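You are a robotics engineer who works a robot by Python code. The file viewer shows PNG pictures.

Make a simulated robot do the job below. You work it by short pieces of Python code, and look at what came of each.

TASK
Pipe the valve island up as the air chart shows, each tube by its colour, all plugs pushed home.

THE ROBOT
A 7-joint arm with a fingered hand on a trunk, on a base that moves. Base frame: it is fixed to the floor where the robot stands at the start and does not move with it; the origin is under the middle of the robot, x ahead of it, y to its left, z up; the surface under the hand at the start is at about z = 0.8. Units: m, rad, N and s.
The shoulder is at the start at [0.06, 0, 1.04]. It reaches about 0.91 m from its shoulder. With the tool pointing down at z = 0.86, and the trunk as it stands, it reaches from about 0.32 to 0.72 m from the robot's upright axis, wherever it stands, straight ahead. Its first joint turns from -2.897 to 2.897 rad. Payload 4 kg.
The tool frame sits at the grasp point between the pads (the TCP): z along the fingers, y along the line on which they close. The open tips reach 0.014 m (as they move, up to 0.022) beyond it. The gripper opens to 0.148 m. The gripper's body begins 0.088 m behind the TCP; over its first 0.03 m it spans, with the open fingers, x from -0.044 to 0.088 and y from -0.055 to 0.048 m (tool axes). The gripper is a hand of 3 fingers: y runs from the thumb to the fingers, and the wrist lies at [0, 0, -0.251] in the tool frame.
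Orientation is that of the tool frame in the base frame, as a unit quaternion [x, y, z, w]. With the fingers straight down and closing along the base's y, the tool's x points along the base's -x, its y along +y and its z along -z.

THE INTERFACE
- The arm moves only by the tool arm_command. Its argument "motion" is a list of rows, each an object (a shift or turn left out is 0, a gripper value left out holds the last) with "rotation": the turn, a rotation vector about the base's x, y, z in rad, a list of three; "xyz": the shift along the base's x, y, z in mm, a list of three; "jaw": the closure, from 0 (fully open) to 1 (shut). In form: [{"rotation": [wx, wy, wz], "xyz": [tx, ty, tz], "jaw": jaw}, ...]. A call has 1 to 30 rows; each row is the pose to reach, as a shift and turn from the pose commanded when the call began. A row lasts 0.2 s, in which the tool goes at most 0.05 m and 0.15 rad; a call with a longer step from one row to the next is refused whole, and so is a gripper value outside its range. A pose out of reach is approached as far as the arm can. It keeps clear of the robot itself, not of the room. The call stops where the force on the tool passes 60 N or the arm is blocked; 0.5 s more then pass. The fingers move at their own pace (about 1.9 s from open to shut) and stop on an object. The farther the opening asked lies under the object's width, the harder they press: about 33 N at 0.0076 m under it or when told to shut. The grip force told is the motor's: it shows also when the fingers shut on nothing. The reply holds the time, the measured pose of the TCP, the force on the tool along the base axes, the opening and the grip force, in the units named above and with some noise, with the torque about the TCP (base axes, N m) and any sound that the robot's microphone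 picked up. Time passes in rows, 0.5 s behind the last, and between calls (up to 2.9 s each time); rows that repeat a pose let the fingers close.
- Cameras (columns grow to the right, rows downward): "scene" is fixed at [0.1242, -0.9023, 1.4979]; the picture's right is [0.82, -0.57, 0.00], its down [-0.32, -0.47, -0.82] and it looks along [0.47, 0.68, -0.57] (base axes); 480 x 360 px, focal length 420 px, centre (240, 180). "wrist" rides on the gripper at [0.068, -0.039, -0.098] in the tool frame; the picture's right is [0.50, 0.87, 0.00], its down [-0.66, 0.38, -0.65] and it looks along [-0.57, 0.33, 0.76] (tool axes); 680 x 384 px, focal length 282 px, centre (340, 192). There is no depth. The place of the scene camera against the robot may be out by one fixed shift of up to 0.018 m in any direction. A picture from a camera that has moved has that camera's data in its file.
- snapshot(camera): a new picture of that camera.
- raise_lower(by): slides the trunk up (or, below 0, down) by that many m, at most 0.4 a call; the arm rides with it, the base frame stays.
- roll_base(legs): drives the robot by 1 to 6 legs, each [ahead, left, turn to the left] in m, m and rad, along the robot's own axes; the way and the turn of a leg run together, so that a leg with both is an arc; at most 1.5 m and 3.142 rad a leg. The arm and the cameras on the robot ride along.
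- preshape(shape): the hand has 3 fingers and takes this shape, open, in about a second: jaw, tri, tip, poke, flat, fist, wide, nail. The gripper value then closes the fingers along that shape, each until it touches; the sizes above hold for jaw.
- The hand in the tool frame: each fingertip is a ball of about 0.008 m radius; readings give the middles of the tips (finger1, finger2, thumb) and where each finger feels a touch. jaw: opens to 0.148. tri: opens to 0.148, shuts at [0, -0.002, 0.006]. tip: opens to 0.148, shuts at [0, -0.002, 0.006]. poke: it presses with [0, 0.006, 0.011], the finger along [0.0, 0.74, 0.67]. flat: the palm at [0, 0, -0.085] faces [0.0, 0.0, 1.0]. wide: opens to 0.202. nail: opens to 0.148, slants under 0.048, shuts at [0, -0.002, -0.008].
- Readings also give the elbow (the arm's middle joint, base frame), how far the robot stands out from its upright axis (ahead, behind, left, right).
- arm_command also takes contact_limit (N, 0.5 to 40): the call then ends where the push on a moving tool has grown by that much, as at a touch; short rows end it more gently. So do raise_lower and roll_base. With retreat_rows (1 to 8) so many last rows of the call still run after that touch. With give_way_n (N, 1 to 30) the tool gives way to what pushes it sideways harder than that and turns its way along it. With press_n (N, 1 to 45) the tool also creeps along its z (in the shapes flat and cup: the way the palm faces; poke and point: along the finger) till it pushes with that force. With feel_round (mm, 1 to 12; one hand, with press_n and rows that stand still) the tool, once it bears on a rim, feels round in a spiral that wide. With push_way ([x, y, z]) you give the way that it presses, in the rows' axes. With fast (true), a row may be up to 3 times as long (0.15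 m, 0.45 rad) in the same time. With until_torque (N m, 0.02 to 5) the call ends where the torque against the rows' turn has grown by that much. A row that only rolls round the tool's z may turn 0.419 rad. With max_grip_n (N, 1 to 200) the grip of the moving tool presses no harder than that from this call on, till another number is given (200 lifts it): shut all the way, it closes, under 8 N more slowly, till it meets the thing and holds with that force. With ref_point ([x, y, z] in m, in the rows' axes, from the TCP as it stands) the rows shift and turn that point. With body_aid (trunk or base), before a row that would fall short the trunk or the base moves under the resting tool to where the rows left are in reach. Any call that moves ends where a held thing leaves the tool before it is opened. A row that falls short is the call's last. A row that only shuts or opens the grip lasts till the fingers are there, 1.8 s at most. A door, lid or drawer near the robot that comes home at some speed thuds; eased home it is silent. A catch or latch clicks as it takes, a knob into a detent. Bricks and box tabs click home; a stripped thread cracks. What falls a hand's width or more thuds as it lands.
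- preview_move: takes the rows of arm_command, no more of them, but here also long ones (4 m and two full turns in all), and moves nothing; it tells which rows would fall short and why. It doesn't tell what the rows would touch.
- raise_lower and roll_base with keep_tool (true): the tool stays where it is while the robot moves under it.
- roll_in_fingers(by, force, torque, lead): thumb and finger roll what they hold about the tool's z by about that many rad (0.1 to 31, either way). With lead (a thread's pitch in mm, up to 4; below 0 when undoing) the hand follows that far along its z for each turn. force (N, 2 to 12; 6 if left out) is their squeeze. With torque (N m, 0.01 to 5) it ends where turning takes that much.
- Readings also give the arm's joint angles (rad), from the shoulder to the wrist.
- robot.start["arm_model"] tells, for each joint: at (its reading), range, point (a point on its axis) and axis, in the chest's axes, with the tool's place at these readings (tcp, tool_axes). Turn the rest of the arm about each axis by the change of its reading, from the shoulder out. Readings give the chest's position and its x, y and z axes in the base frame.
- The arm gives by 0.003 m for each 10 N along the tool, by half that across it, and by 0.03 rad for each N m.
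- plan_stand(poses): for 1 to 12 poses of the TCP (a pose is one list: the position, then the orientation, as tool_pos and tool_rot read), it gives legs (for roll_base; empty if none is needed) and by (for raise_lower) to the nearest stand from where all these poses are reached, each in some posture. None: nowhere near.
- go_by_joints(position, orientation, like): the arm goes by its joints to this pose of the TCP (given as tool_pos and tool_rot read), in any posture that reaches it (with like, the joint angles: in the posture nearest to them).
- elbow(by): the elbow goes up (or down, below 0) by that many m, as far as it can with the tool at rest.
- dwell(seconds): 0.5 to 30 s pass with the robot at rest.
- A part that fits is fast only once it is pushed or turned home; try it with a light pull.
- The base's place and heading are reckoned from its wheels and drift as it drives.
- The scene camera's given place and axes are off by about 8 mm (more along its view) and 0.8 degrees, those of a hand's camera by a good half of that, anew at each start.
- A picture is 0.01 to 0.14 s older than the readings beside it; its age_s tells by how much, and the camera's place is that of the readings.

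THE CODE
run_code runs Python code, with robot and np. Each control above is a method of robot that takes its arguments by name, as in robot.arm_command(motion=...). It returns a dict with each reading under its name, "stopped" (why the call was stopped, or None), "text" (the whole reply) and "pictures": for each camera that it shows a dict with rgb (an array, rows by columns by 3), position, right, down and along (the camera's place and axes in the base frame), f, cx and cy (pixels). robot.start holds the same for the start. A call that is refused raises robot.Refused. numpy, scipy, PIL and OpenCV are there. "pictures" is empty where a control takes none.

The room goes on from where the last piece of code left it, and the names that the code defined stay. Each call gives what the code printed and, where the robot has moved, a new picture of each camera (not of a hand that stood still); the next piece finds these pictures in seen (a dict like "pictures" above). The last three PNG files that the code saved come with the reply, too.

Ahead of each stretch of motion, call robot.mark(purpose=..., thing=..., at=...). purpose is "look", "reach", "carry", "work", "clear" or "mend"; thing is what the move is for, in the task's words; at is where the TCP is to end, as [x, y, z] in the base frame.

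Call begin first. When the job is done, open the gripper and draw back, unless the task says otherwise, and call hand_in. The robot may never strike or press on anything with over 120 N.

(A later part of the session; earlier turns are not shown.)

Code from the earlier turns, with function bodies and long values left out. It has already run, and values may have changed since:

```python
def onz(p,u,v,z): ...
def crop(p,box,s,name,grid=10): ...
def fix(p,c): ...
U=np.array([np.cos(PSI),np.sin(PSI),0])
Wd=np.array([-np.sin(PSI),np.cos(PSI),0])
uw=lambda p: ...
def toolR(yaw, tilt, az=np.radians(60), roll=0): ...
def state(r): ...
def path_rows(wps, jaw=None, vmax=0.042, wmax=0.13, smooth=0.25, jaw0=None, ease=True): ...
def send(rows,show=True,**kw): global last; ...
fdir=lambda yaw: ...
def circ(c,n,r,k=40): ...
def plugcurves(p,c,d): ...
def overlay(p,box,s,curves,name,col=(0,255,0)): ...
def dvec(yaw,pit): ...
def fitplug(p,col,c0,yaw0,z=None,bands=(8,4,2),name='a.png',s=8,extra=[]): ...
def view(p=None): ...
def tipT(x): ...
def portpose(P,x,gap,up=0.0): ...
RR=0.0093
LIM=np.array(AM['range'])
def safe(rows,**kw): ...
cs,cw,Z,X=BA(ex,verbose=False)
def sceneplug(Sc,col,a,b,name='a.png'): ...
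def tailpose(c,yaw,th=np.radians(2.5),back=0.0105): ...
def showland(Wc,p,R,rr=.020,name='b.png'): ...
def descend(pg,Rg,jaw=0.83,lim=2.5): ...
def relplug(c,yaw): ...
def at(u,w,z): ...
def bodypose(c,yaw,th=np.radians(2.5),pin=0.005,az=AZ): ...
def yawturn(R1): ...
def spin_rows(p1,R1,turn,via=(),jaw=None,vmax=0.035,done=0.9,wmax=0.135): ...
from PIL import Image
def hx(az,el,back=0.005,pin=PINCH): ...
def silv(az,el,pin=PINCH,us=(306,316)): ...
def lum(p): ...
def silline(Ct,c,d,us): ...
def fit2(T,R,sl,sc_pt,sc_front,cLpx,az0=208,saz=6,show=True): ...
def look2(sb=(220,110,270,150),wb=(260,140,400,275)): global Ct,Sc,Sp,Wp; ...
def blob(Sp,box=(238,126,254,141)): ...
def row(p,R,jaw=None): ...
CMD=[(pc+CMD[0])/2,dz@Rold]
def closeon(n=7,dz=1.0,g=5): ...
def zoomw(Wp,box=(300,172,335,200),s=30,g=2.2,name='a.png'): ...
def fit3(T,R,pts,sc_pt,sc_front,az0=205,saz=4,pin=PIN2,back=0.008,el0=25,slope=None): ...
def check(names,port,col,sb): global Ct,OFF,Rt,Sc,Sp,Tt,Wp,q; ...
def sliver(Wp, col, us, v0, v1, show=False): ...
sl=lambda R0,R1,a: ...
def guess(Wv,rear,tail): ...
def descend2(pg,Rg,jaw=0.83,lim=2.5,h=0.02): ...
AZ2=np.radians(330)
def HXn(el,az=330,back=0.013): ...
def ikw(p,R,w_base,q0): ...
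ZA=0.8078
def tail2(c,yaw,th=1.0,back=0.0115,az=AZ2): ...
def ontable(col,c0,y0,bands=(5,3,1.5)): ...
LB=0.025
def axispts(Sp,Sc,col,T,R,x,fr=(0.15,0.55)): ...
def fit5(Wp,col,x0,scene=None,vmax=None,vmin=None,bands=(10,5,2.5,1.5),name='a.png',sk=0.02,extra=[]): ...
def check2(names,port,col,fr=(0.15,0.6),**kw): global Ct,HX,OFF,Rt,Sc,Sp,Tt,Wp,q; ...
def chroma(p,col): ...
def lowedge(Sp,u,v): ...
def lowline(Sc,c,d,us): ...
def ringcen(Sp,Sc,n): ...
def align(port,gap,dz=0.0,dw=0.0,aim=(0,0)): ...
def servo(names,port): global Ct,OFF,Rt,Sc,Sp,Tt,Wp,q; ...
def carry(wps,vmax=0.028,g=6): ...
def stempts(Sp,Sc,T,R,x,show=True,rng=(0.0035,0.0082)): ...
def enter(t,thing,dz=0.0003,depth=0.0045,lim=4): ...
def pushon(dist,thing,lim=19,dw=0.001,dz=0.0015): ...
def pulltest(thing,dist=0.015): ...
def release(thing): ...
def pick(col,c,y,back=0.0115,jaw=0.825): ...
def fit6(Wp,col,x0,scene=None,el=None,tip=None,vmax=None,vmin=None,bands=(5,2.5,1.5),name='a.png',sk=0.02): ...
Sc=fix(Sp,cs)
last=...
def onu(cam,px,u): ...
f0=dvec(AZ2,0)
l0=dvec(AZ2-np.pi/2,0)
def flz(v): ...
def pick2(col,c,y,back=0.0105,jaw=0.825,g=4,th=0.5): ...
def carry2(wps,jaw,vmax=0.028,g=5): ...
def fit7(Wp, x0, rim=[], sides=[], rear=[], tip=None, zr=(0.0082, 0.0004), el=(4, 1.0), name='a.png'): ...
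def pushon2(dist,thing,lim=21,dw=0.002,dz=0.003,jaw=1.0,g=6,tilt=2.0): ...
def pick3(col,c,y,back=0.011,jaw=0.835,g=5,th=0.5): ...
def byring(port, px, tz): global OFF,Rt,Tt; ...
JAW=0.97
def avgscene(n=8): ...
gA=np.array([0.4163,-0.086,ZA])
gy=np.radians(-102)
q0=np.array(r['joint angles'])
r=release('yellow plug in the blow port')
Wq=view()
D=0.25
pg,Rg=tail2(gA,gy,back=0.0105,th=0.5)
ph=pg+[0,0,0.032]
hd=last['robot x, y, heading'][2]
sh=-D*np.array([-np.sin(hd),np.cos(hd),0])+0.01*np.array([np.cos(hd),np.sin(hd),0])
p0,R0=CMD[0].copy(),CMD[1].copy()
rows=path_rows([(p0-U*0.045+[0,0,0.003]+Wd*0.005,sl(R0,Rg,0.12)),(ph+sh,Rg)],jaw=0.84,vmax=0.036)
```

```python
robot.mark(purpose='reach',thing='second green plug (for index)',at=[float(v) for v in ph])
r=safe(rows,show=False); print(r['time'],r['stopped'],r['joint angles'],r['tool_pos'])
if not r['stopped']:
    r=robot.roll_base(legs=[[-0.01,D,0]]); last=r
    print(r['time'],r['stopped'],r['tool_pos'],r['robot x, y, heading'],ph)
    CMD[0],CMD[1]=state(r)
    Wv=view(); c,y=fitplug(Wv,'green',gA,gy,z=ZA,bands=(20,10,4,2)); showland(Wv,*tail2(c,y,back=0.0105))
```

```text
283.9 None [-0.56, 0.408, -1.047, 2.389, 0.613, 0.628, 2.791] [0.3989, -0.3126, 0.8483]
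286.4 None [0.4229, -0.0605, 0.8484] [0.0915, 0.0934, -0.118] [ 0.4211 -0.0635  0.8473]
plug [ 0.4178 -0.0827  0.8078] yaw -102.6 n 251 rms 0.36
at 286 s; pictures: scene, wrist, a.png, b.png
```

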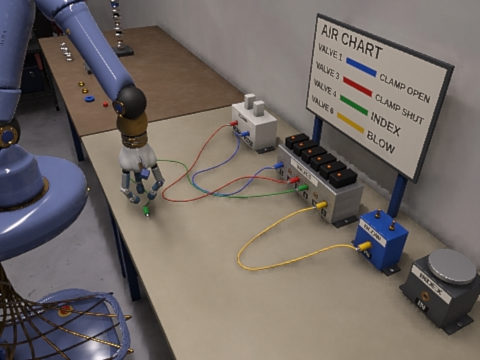

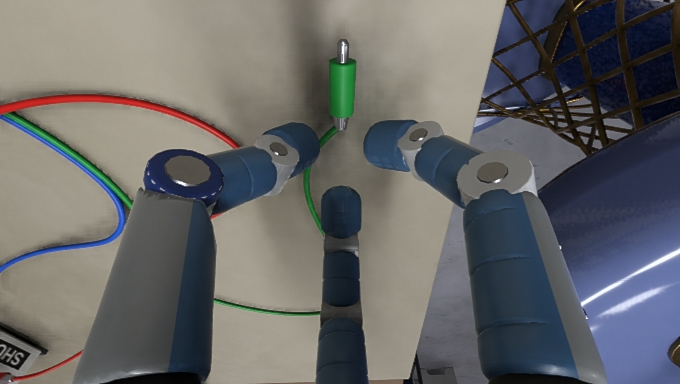

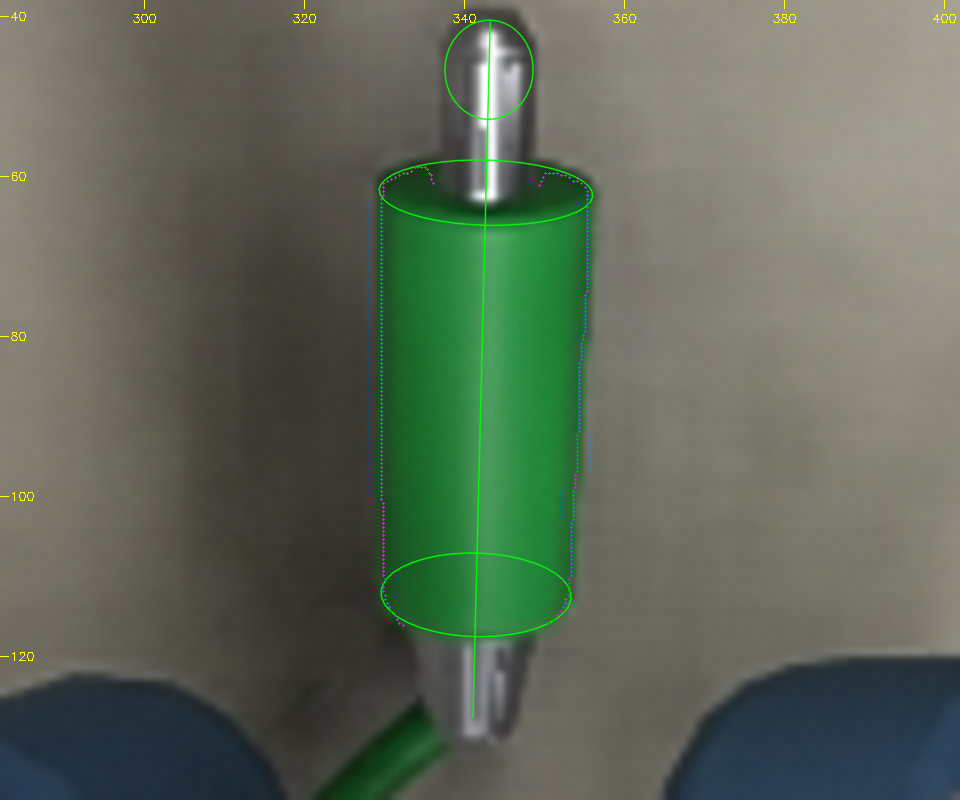

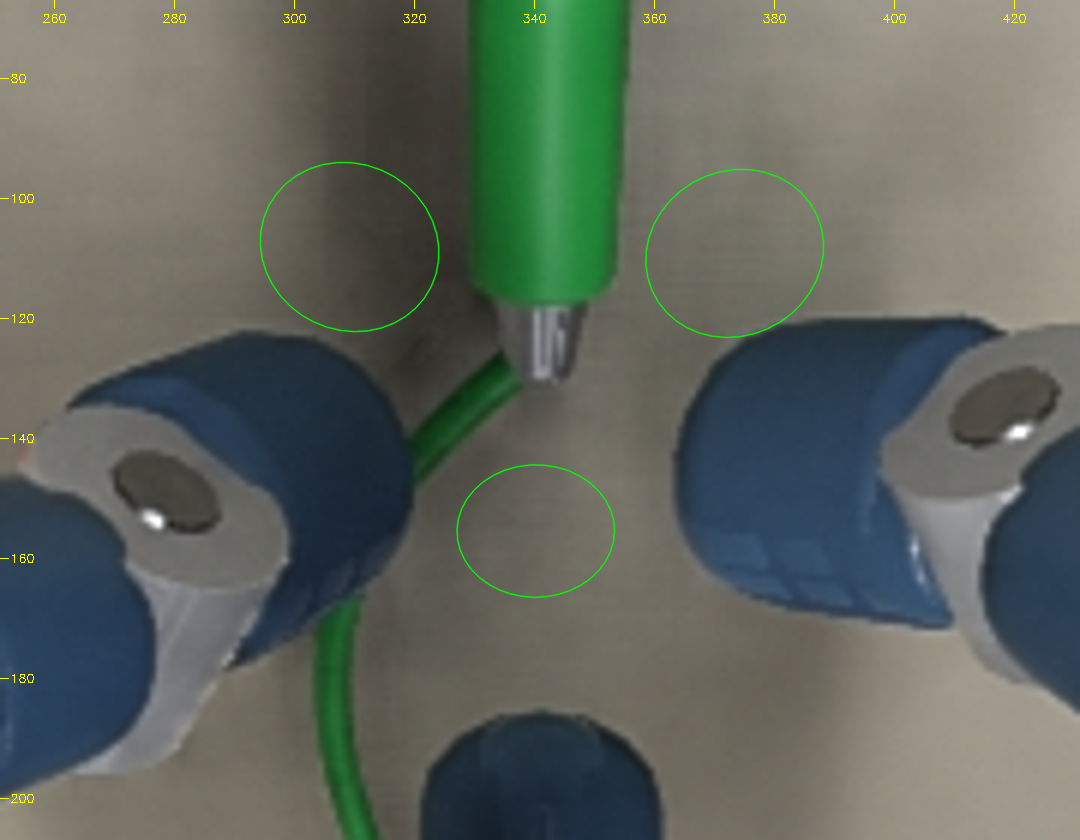

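```python
pg,Rg=tail2(c,y,back=0.0102,th=0.5); lf=np.array([-np.sin(y),np.cos(y),0]); pg=pg+lf*0.001
robot.mark(purpose='reach',thing='second green plug (for index)',at=[float(v) for v in pg])
r=descend2(pg,Rg,jaw=0.848,lim=2,h=0.018)
c,y=ontable('green',c+np.r_[(CMD[0]-pg)[:2],0],y,bands=(8,4,2)); crop(view(),(270,30,420,220),6,'b.png'); print(r['tool_pos'],r['joint angles'])
```

```text
stopped in row 6: the force on the tool changed by as much as was asked; the commanded pose now lies on the row's line, as far along as the tool got [-0.3, 0.6, 1.3] [None, None, [-0.004, -0.021, 0.0149]] z-plan -0.1
plug [ 0.4171 -0.084   0.8078] yaw -101.9 n 292 rms 0.4
rear face fwd,left [10.2 -1.9] az 329.2
[0.4238, -0.0622, 0.8152] [-0.426, 0.494, -0.901, 2.395, 0.761, 0.559, 2.679]
at 289 s; pictures: scene, wrist, a.png, b.png
```

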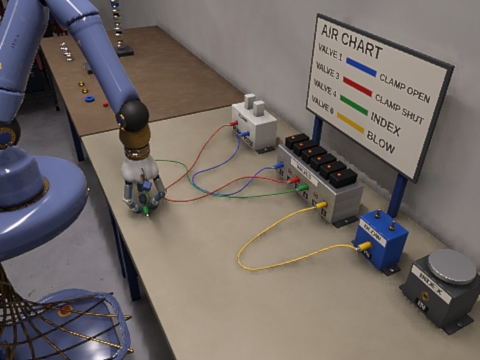

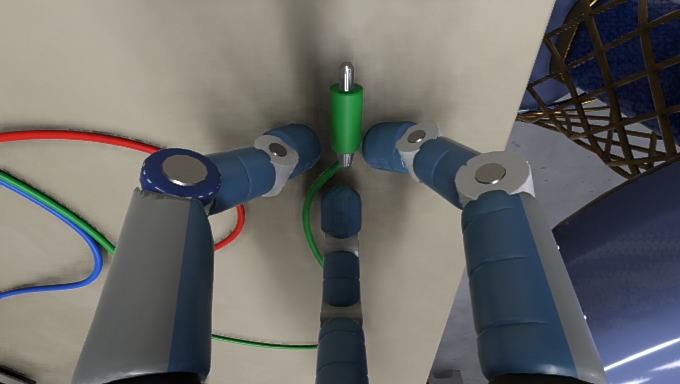

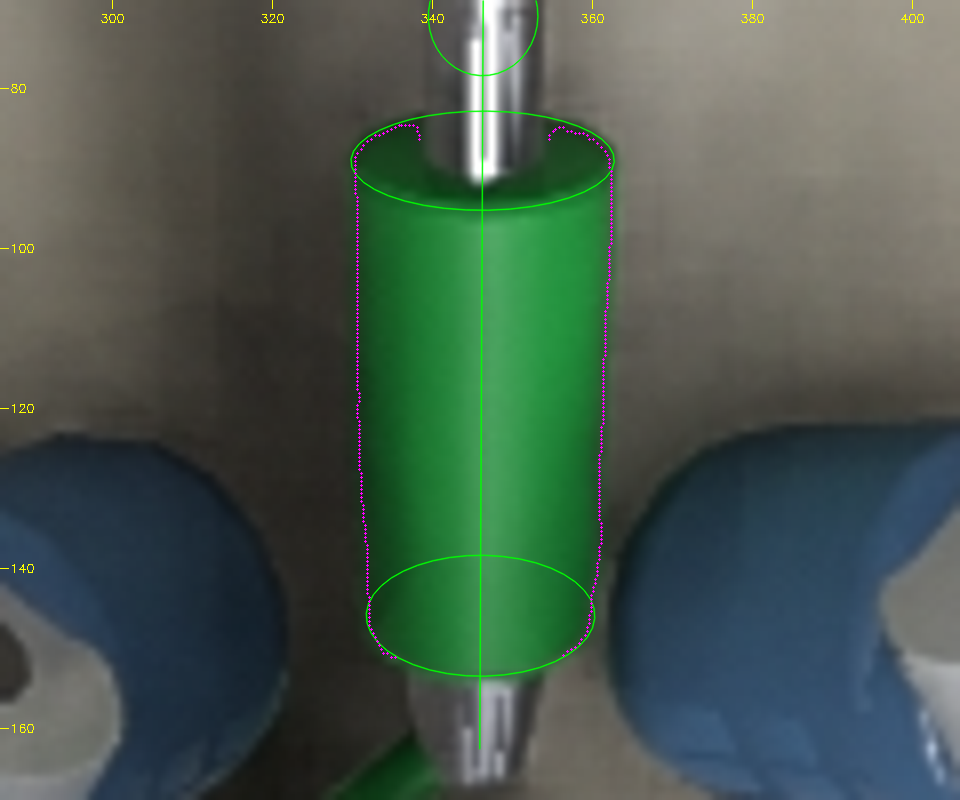

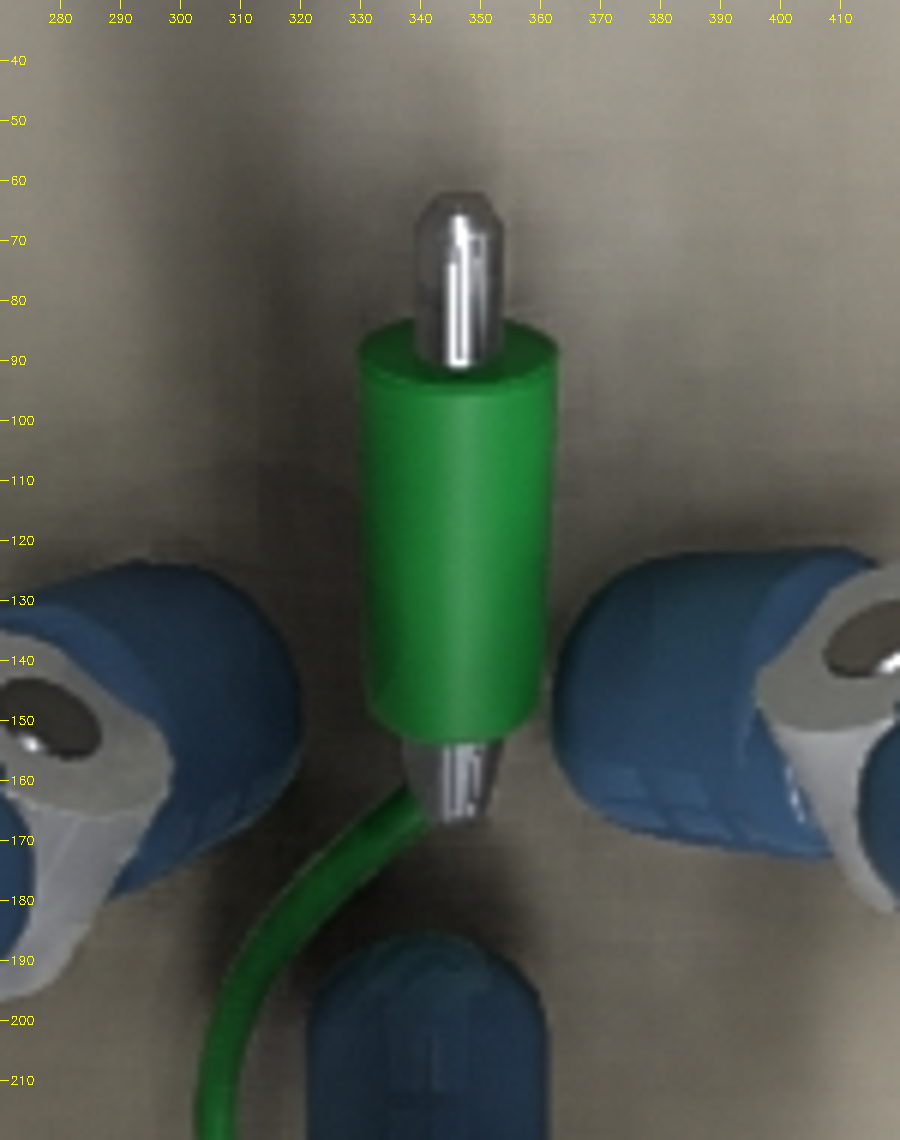

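```python
p0,R0=CMD[0].copy(),CMD[1].copy(); p1=p0-fdir(y)*0.0005-lf*0.0005+[0,0,-0.0007]
up=np.array([0,0,0.0027])
r=send([row(p1+up,R0),row(p1+up,R0),row(p1,R0,0.9)]+[row(p1,R0,JAW)]*4,max_grip_n=5.5,show=False)
print(r['time'],r['stopped'],r['tool_pos'],'w',r['width'],'g',r['gripper_force'],'Fz',r.get('mean force'),'tips',[flz(v) for v in r['fingertips']],'touch',[flz(v) for v in (r.get('touch') or [])])
crop(view(),(270,30,420,220),6,'b.png')
```

```text
291.1 None [0.424, -0.0599, 0.8146] w 0.0071 g 5.3 Fz [0.09, -0.21, 1.54] tips [[5.2, -9.6, 6.1], [-6.7, 0.4, 3.5], [5.8, 9.5, 5.0]] touch [[5.8, -4.2, 7.4], None, [7.1, 6.2, 9.3]]
at 291 s; pictures: scene, wrist, b.png
```

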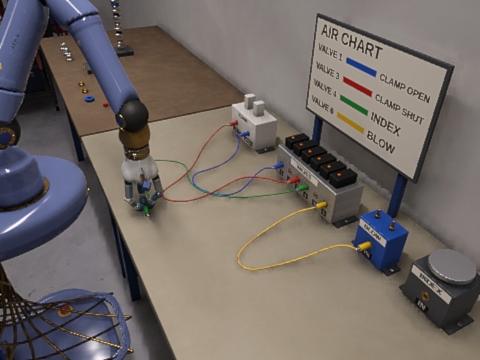

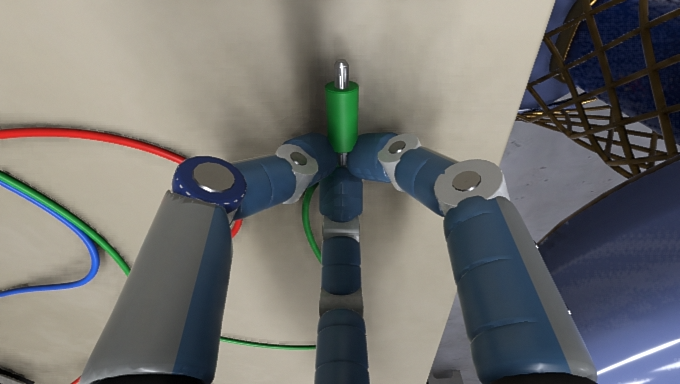

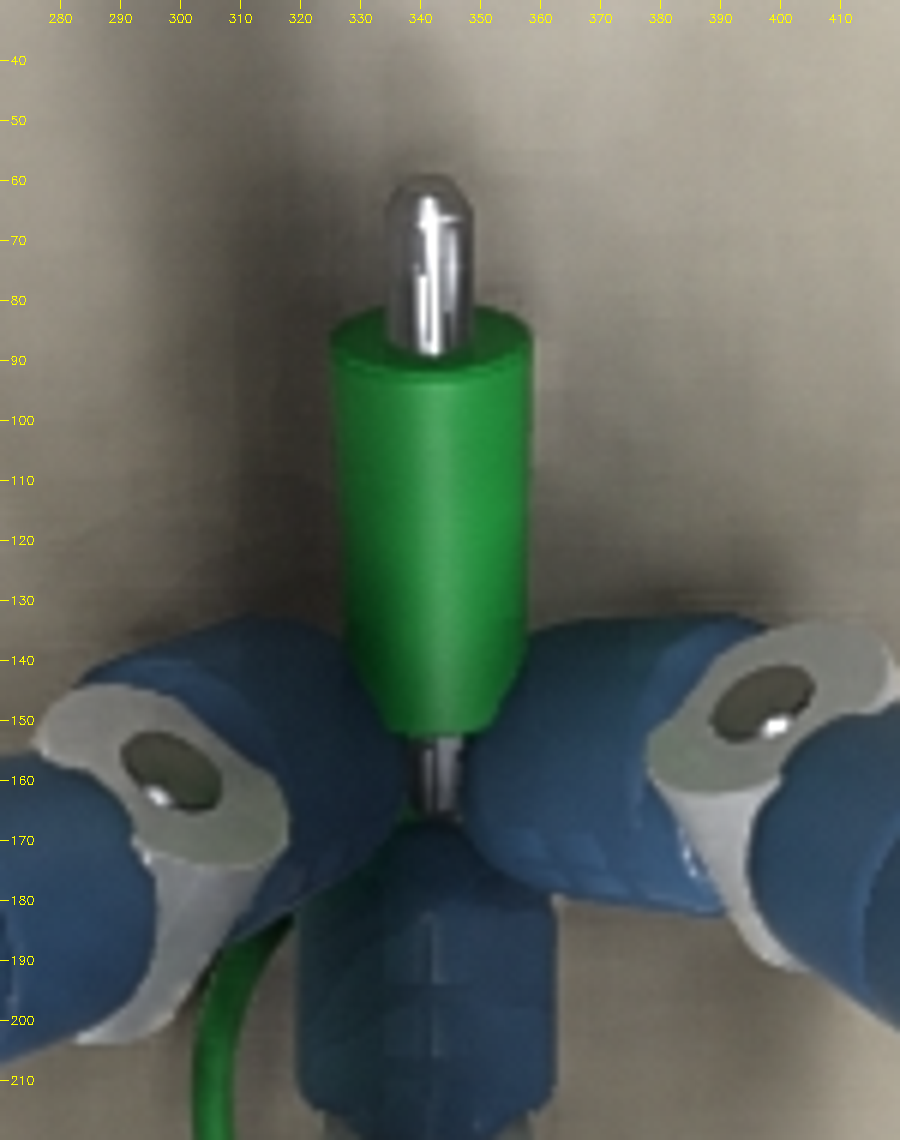

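```python
p0,R0=CMD[0].copy(),CMD[1].copy()
HX=np.r_[f0*0.0105-l0*0.0008+[0,0,0.0085]+dvec(np.radians(330),np.radians(6))*LB/2,np.radians(330),np.radians(6)]
pv,Rv=portpose(X['index'],HX,0.014,up=np.radians(10))
robot.mark(purpose='carry',thing='green plug to the index port',at=[float(v) for v in pv])
R1=toolR(y+np.radians(6),np.radians(4),AZ2)
r=send([row(p0+[0,0,0.0007],R0,JAW),row(p0+[0,0,0.0025],R0,JAW),row(p0+[0,0,0.006],R0,JAW),row(p0+[0,0,0.012]-Wd*0.003,sl(R0,R1,0.3),JAW),row(p0+[0,0,0.018]-Wd*0.009+U*0.002,sl(R0,R1,0.7),JAW),row(p0+[0,0,0.021]-Wd*0.016+U*0.004,R1,JAW)],max_grip_n=5.5,show=False)
print(r['time'],r['stopped'],r['tool_pos'],'w',r['width'],'g',r['gripper_force'],'tips',[flz(v) for v in r['fingertips']],'touch',[flz(v) for v in (r.get('touch') or [])])
crop(view(),(270,30,420,220),6,'b.png')
```

```text
292.8 None [0.4242, -0.0784, 0.837] w 0.0071 g 5.8 tips [[4.7, -9.9, 5.2], [-6.7, 0.4, 3.5], [5.8, 9.5, 5.0]] touch [[5.6, -3.8, 6.6], None, [7.6, 3.8, 7.4]]
at 293 s; pictures: scene, wrist, b.png
```

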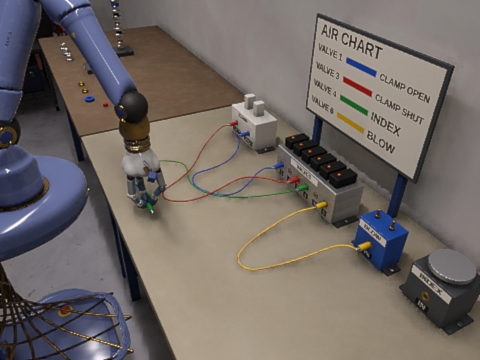

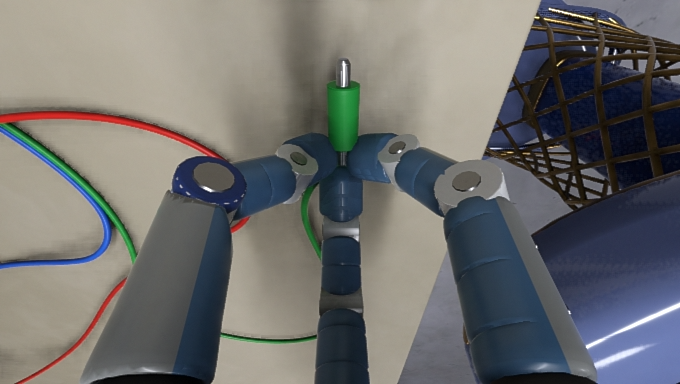

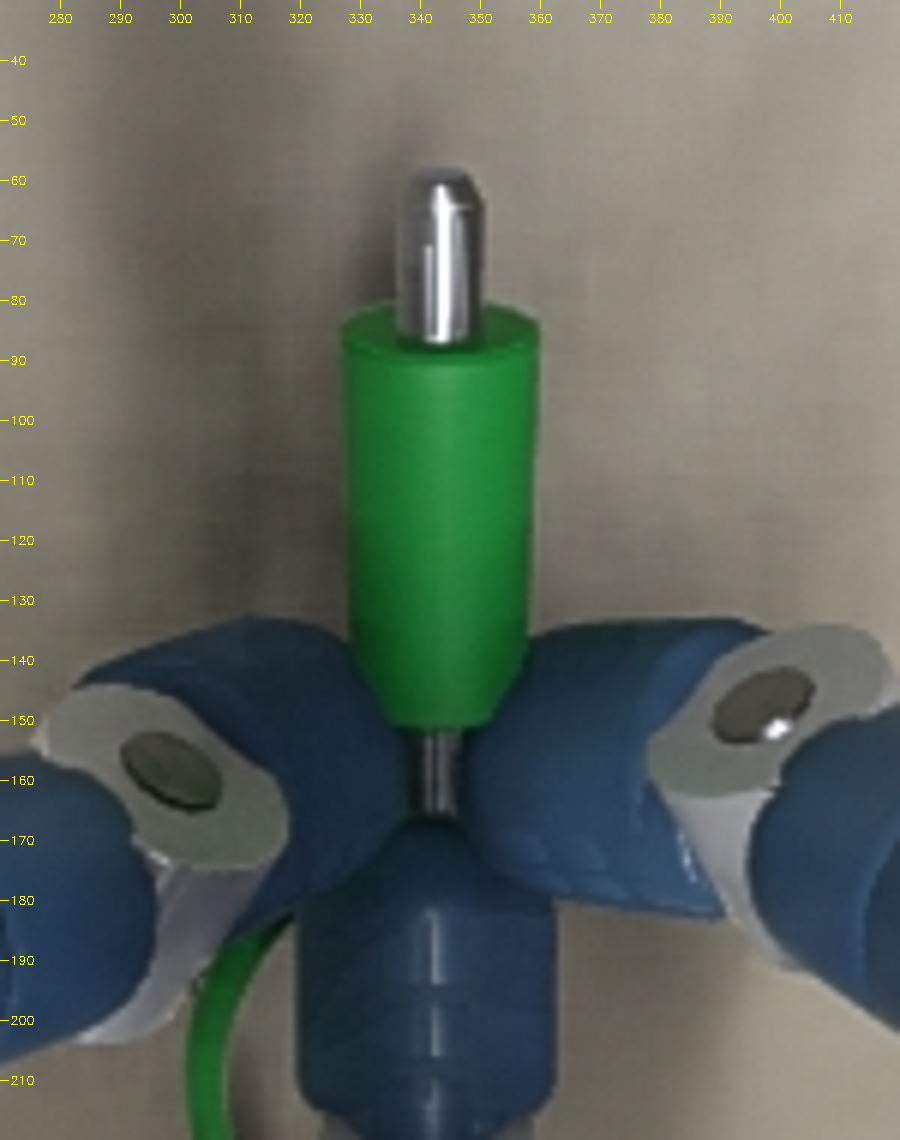

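```python
r=robot.roll_base(legs=[[0.007,-0.405,0]]); last=r; CMD[0],CMD[1]=state(r)
print(r['time'],r['stopped'],r['tool_pos'],np.round(uw(np.r_[r['robot x, y, heading'][:2],0]),4),r['robot x, y, heading'],'F',r['ft_force'],'w',r['width'],'g',r['gripper_force'],'tips',[flz(v) for v in r['fingertips']],'touch',[flz(v) for v in (r.get('touch') or [])])
crop(view(),(270,30,420,220),6,'b.png')
Sp=robot.snapshot(camera='scene')['pictures']['scene']; crop(Sp,(110,110,400,330),4,'a.png')
```

```text
295.6 None [0.3839, -0.4829, 0.8372] [ 0.0936 -0.3042  0.    ] [0.052, -0.314, -0.111] F [0.5, 0.5, -0.4] w 0.007 g 5.8 tips [[4.7, -9.9, 5.2], [-6.7, 0.4, 3.5], [5.8, 9.5, 5.0]] touch [[5.4, -4.3, 6.9], None, [6.8, 3.1, 7.6]]
at 296 s; pictures: scene, wrist, b.png, a.png
```

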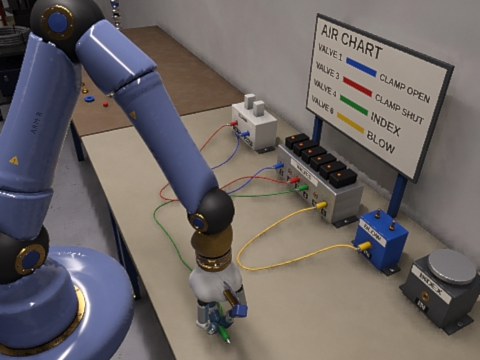

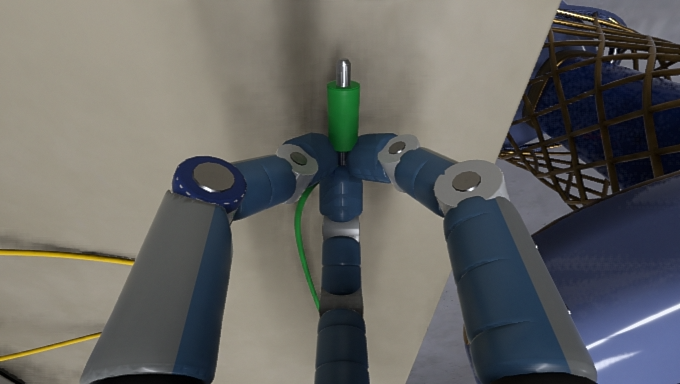

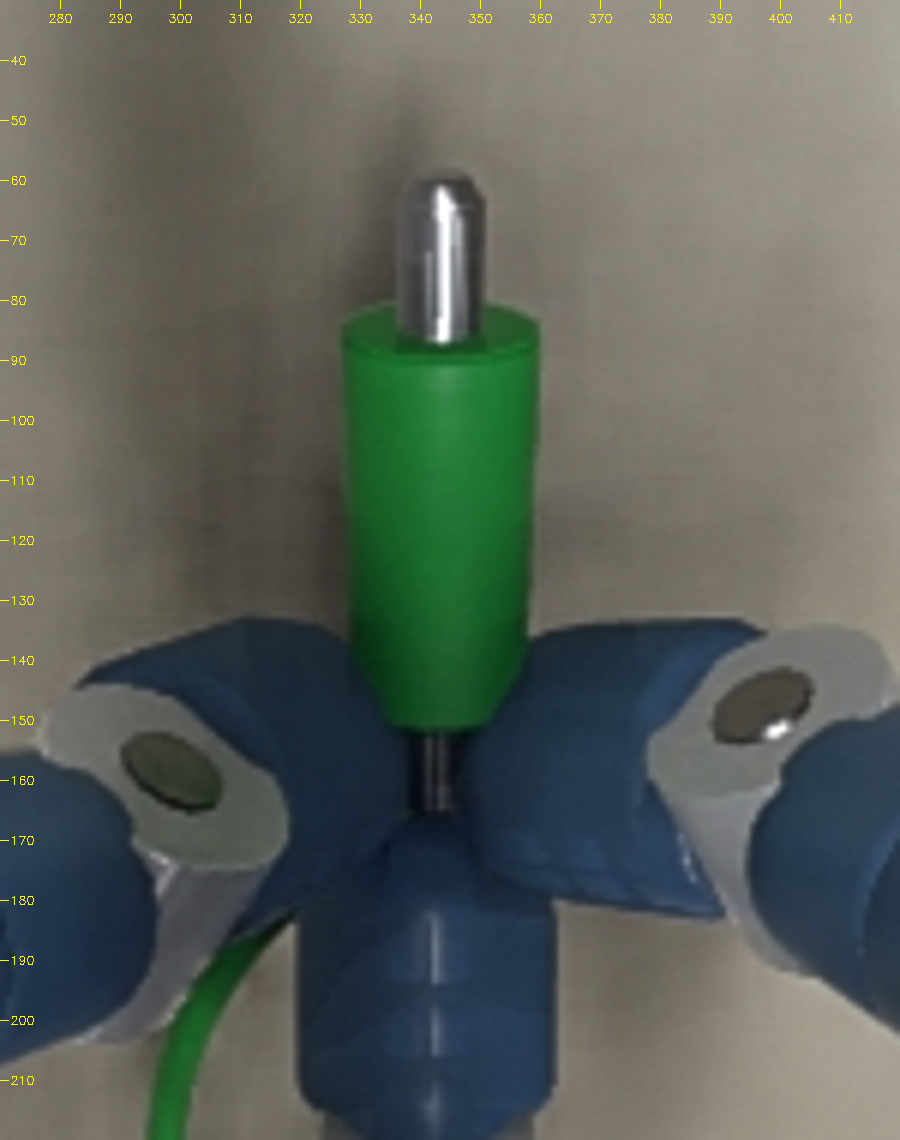

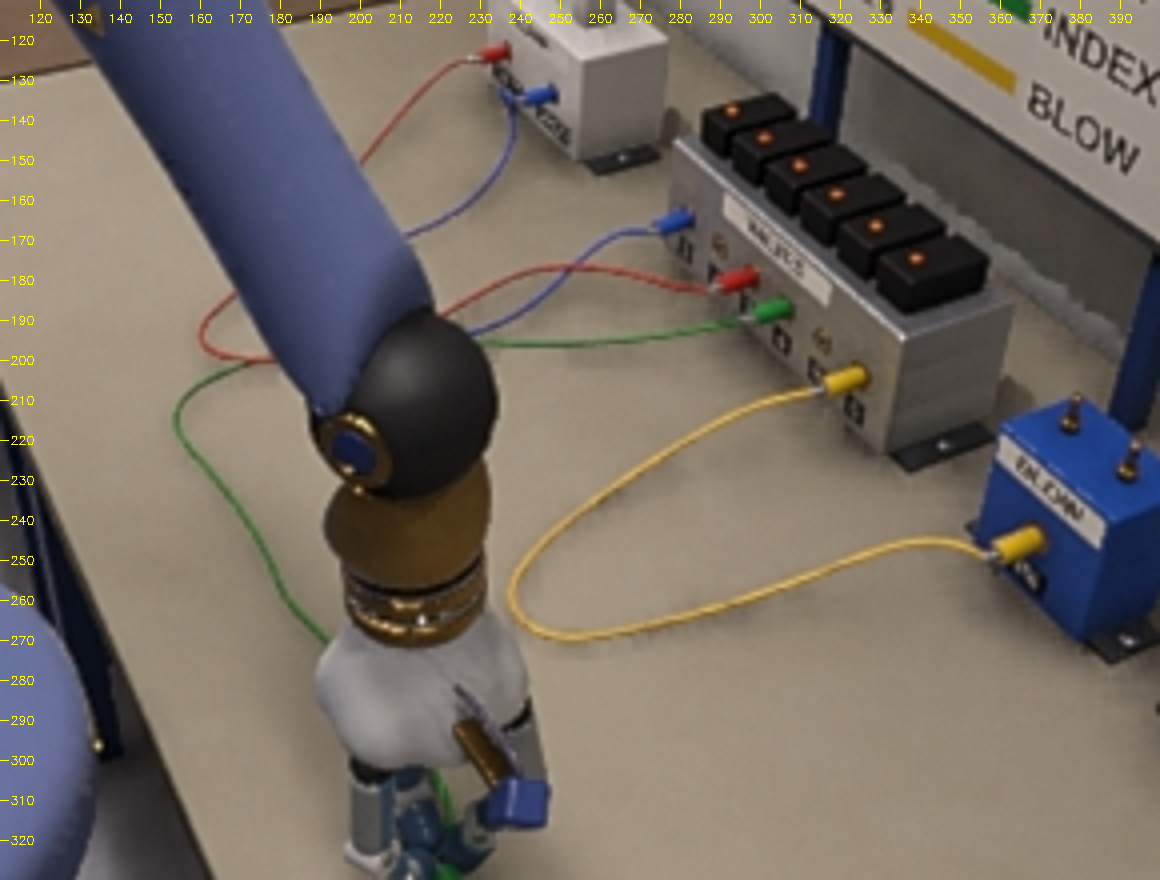

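```python
Wp=robot.snapshot(camera='wrist')['pictures']['wrist']; Sc=fix(Sp,cs)
HX=fit7(Wp,HX,rim=[(327,85),(360,85.3),(335,88.7),(343.5,89.8),(352,88.9),(335,81.3),(352,81.3)],sides=[(327.4,100),(328,120),(328.3,135),(359.4,100),(358.5,120),(357.8,135)],rear=[(343,151.8),(336,151.2),(350,151.2)],tip=np.array([343.6,58.3]),zr=(0.0085,0.0004),el=(5,1),name='c.png')
d=CMD[1]@dvec(HX[3],HX[4]); cw=CMD[0]+CMD[1]@HX[:3]
overlay(Sc,(205,315,245,355),22,plugcurves(Sc,cw,d),'a.png')
overlay(Sc,(390,240,480,340),10,[circ(X['index'],U,RR)],'b.png')
```

```text
rear [10.1, -0.6, 8.3] tip [43.9, -0.5, 11.8] az,el [329.8   5.9] k 1.032 cost 4.0
at 296 s; pictures: c.png, a.png, b.png
```

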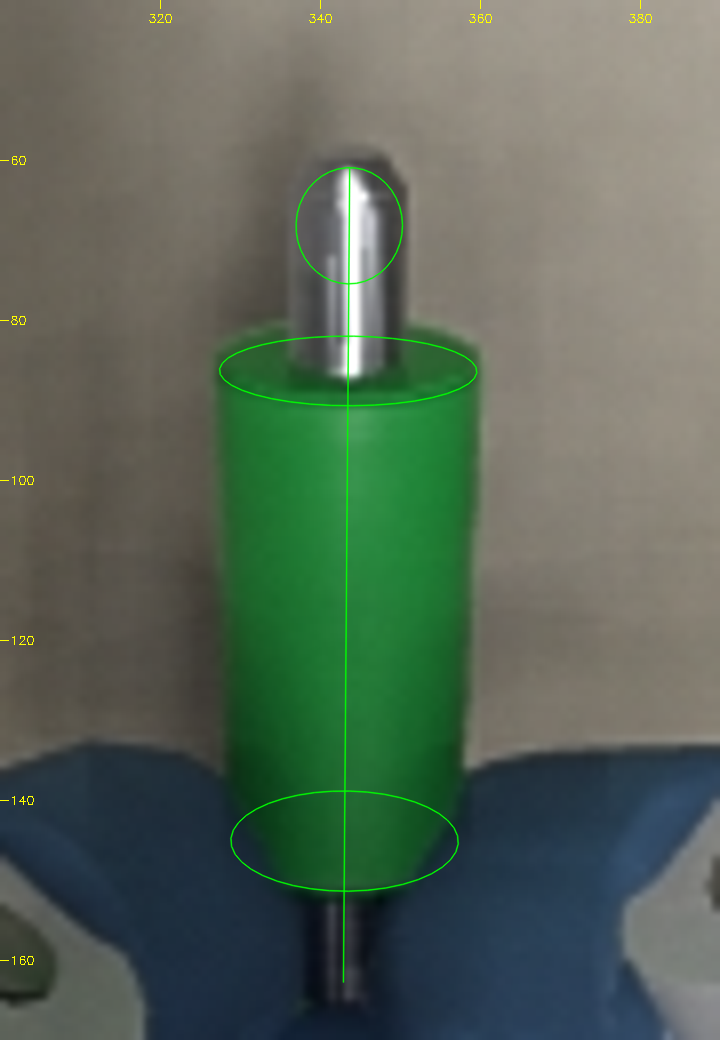

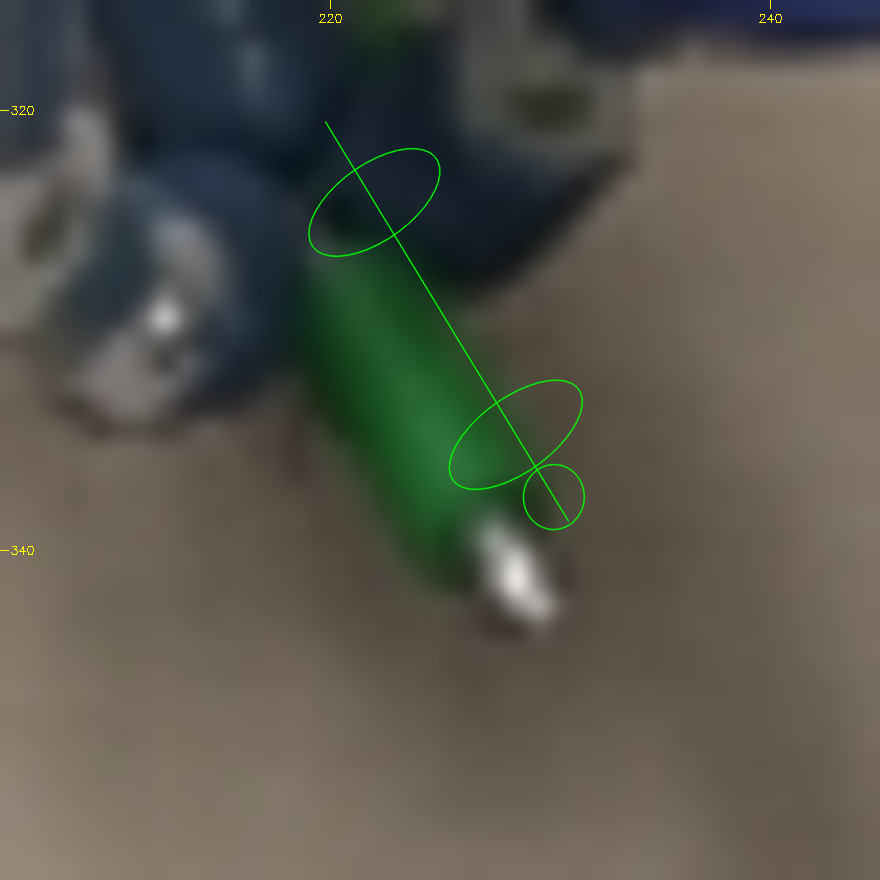

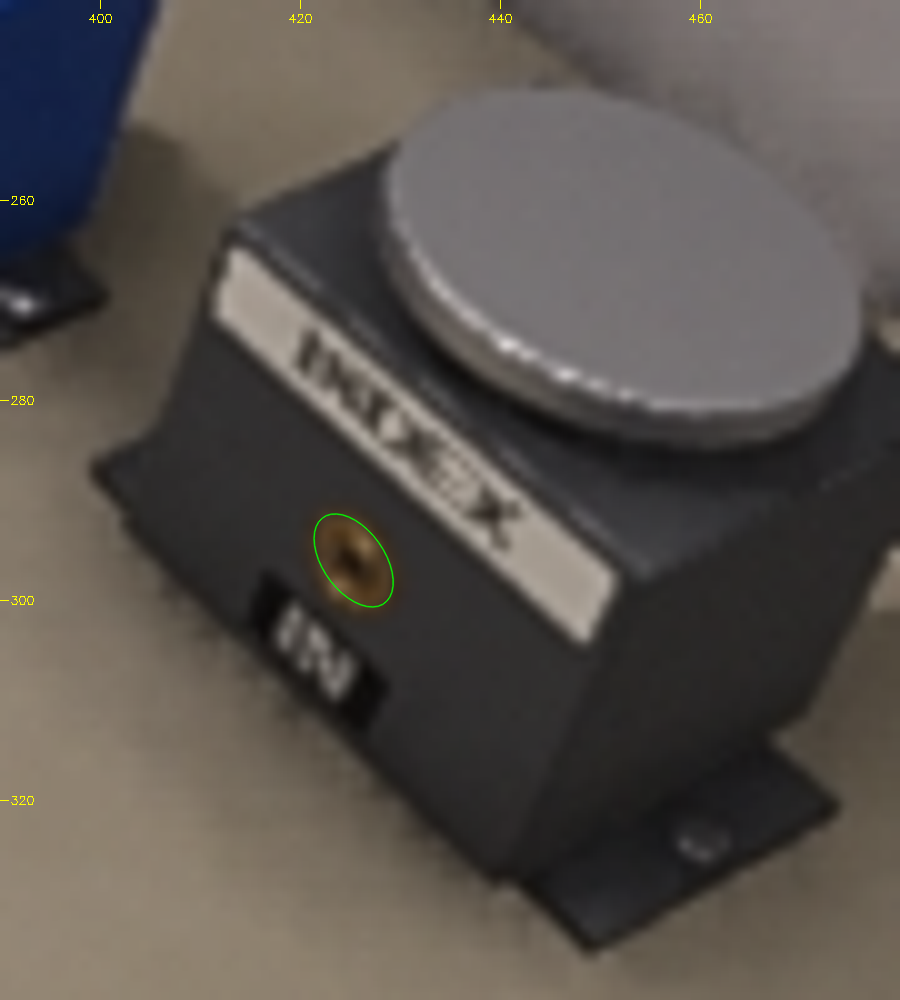

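```python
tipw=CMD[0]+CMD[1]@tipT(HX); real=onz(Sc,229.6,342.9,tipw[2]); print('reckoned-real',np.round(uw(tipw-real)*1000,1))
e=uw(tipw-real); OFF=U*(e[0]*0.5)+Wd*(e[1]*0.8)+[0,0,0.001]
pv,Rv=portpose(X['index'],HX,0.016,up=np.radians(10)); pv=pv+OFF
p0,R0=CMD[0].copy(),CMD[1].copy(); print(np.round(uw(p0),3),np.round(uw(pv),3))
robot.mark(purpose='carry',thing='green plug to the index port',at=[float(v) for v in pv])
rows=path_rows([(at(0.53,-0.52,0.842),sl(R0,Rv,0.42)),(pv-U*0.07+[0,0,-0.003],sl(R0,Rv,0.93)),(pv,Rv)],jaw=JAW,vmax=0.028,wmax=0.12)
r=safe(rows,show=False)
print(len(rows),r['time'],r['stopped'],r['tool_pos'],CMD[0],'F',r['ft_force'],'w',r['width'],'g',r['gripper_force'],'tips',[flz(v) for v in r['fingertips']],'touch',[flz(v) for v in (r.get('touch') or [])],r['joint angles'])
look2((390,275,440,320),(290,0,400,170))
crop(Wp,(305,0,395,100),11,'c.png')
```

```text
reckoned-real [5.8 6.7 0. ]
[ 0.445 -0.427  0.837] [ 0.76  -0.566  0.851]
16 299.2 None [0.6763, -0.6639, 0.85] [ 0.6777 -0.6626  0.8511] F [-0.1, 0.6, -0.1] w 0.0027 g 0.8 tips [[5.1, -9.3, 6.3], [-7.7, -0.2, 4.7], [5.7, 9.8, 7.0]] touch [[4.8, -3.6, 8.9], None, [8.2, 3.7, 8.6]] [0.293, 0.972, -0.365, 1.105, 0.538, 0.901, 1.356]
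at 299 s; pictures: scene, wrist, a.png, b.png, c.png
```

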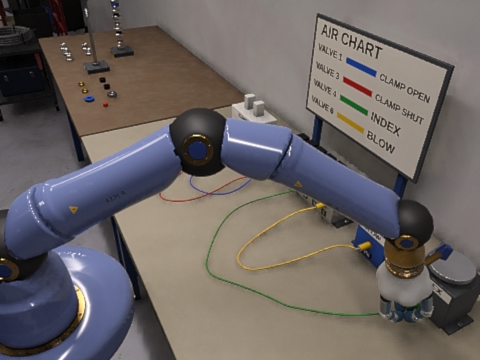

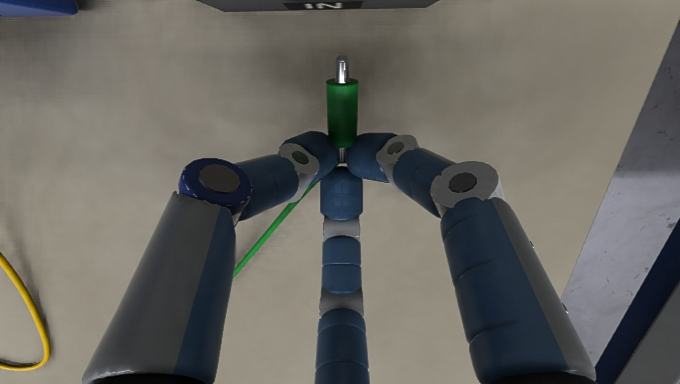

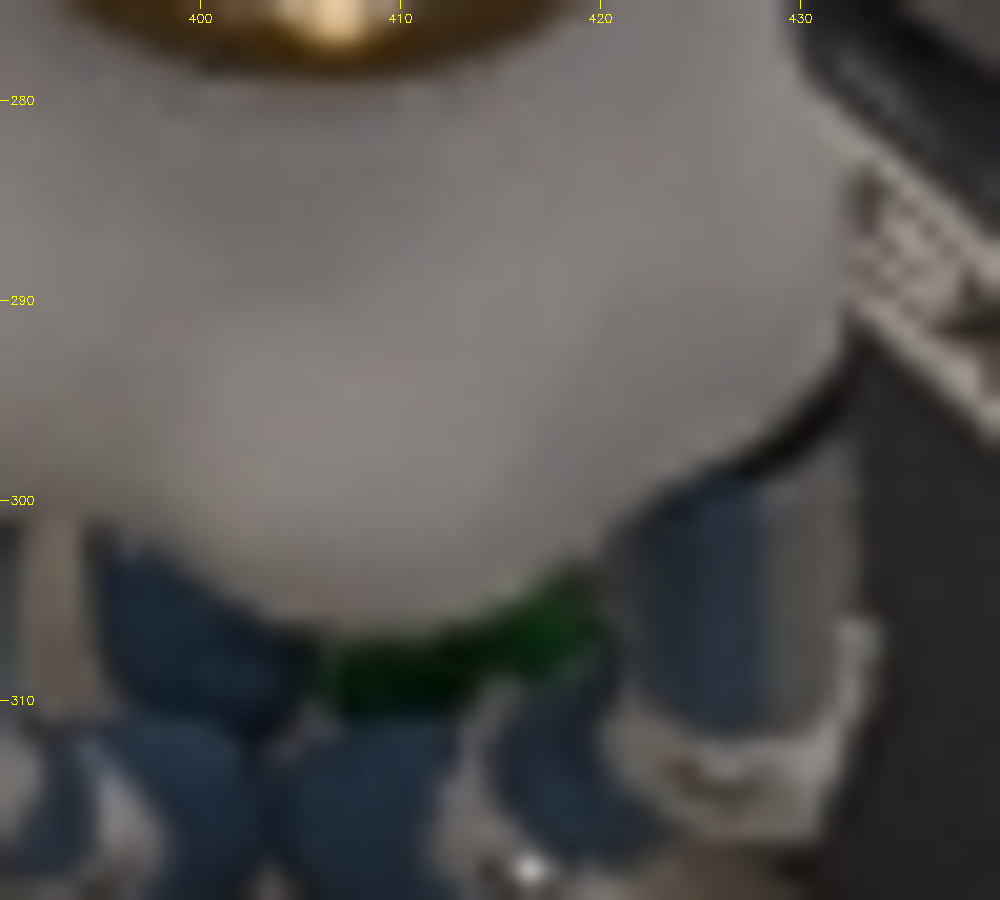

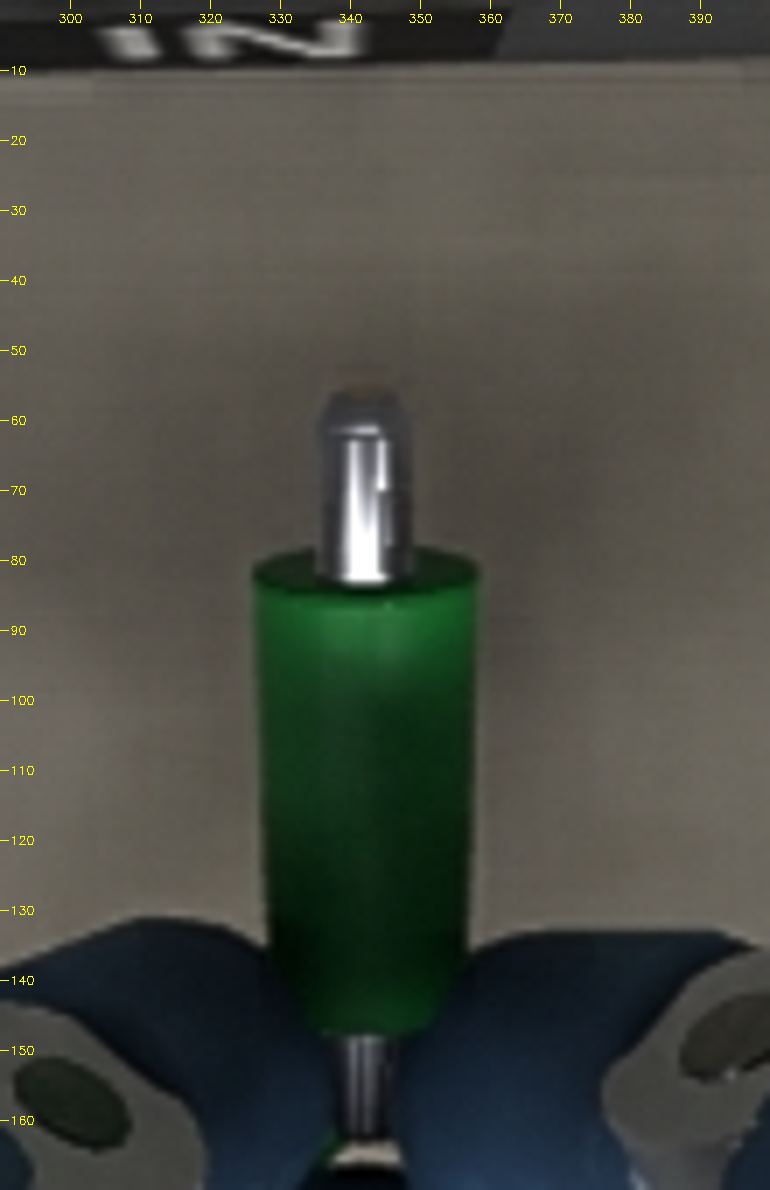

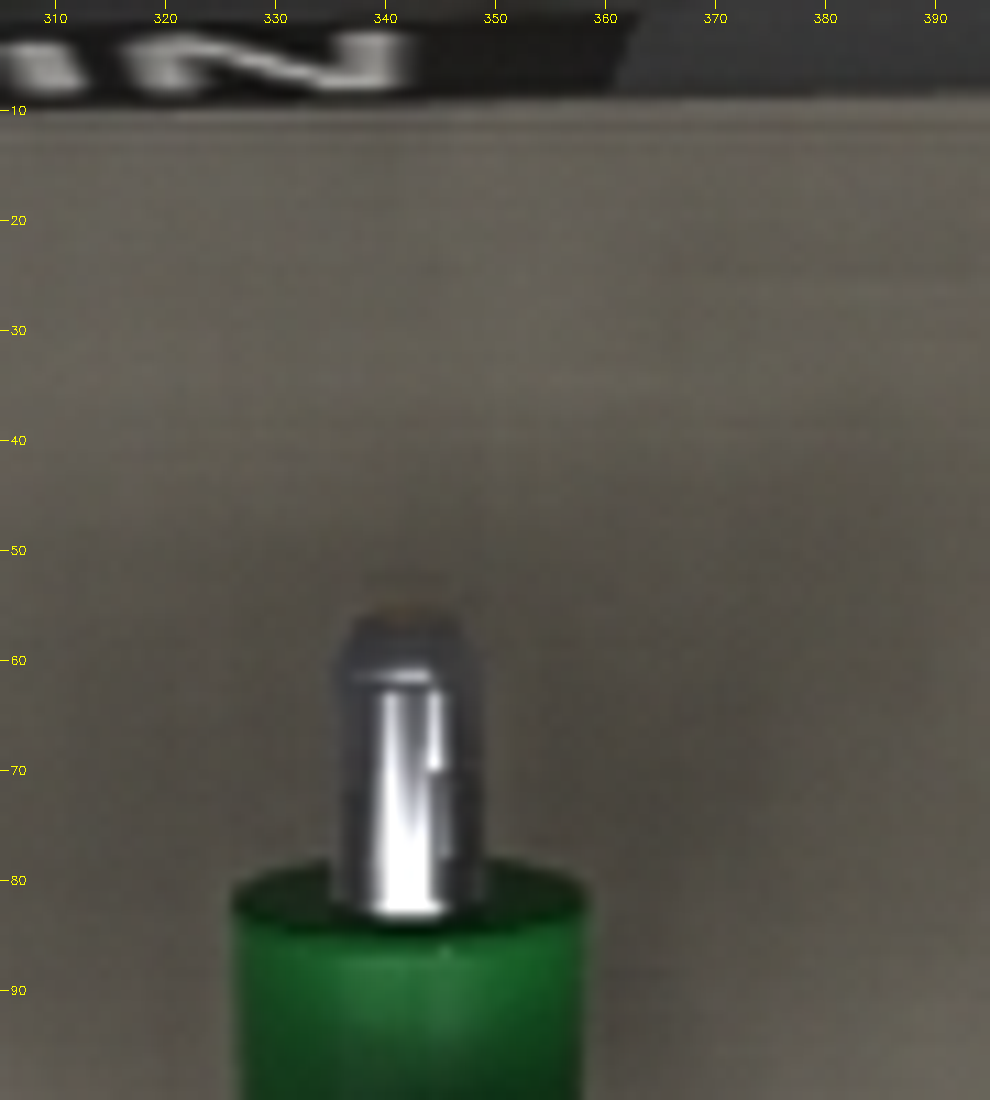

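```python
p0,R0=CMD[0].copy(),CMD[1].copy()
p1=p0+U*0.0105+Wd*0.0088+[0,0,0.002]
r=safe(path_rows([(p1,R0)],vmax=0.007),show=False)
print(r['time'],r['stopped'],r['tool_pos'],CMD[0],'F',r['ft_force'],'w',r['width'],'g',r['gripper_force'],'tips',[flz(v) for v in r['fingertips']],'touch',[flz(v) for v in (r.get('touch') or [])])
look2((390,275,440,320),(300,0,390,170))
crop(Wp,(310,5,380,100),13,'c.png')
```

```text
300.2 None [0.6886, -0.6548, 0.854] [ 0.6893 -0.6553  0.8531] F [0.6, 0.2, 0.5] w 0.0027 g 0.6 tips [[5.1, -9.3, 6.3], [-7.7, -0.2, 4.7], [5.7, 9.8, 7.0]] touch [[4.7, -4.0, 8.4], None, [7.7, 4.2, 9.8]]
at 300 s; pictures: scene, wrist, a.png, b.png, c.png
```

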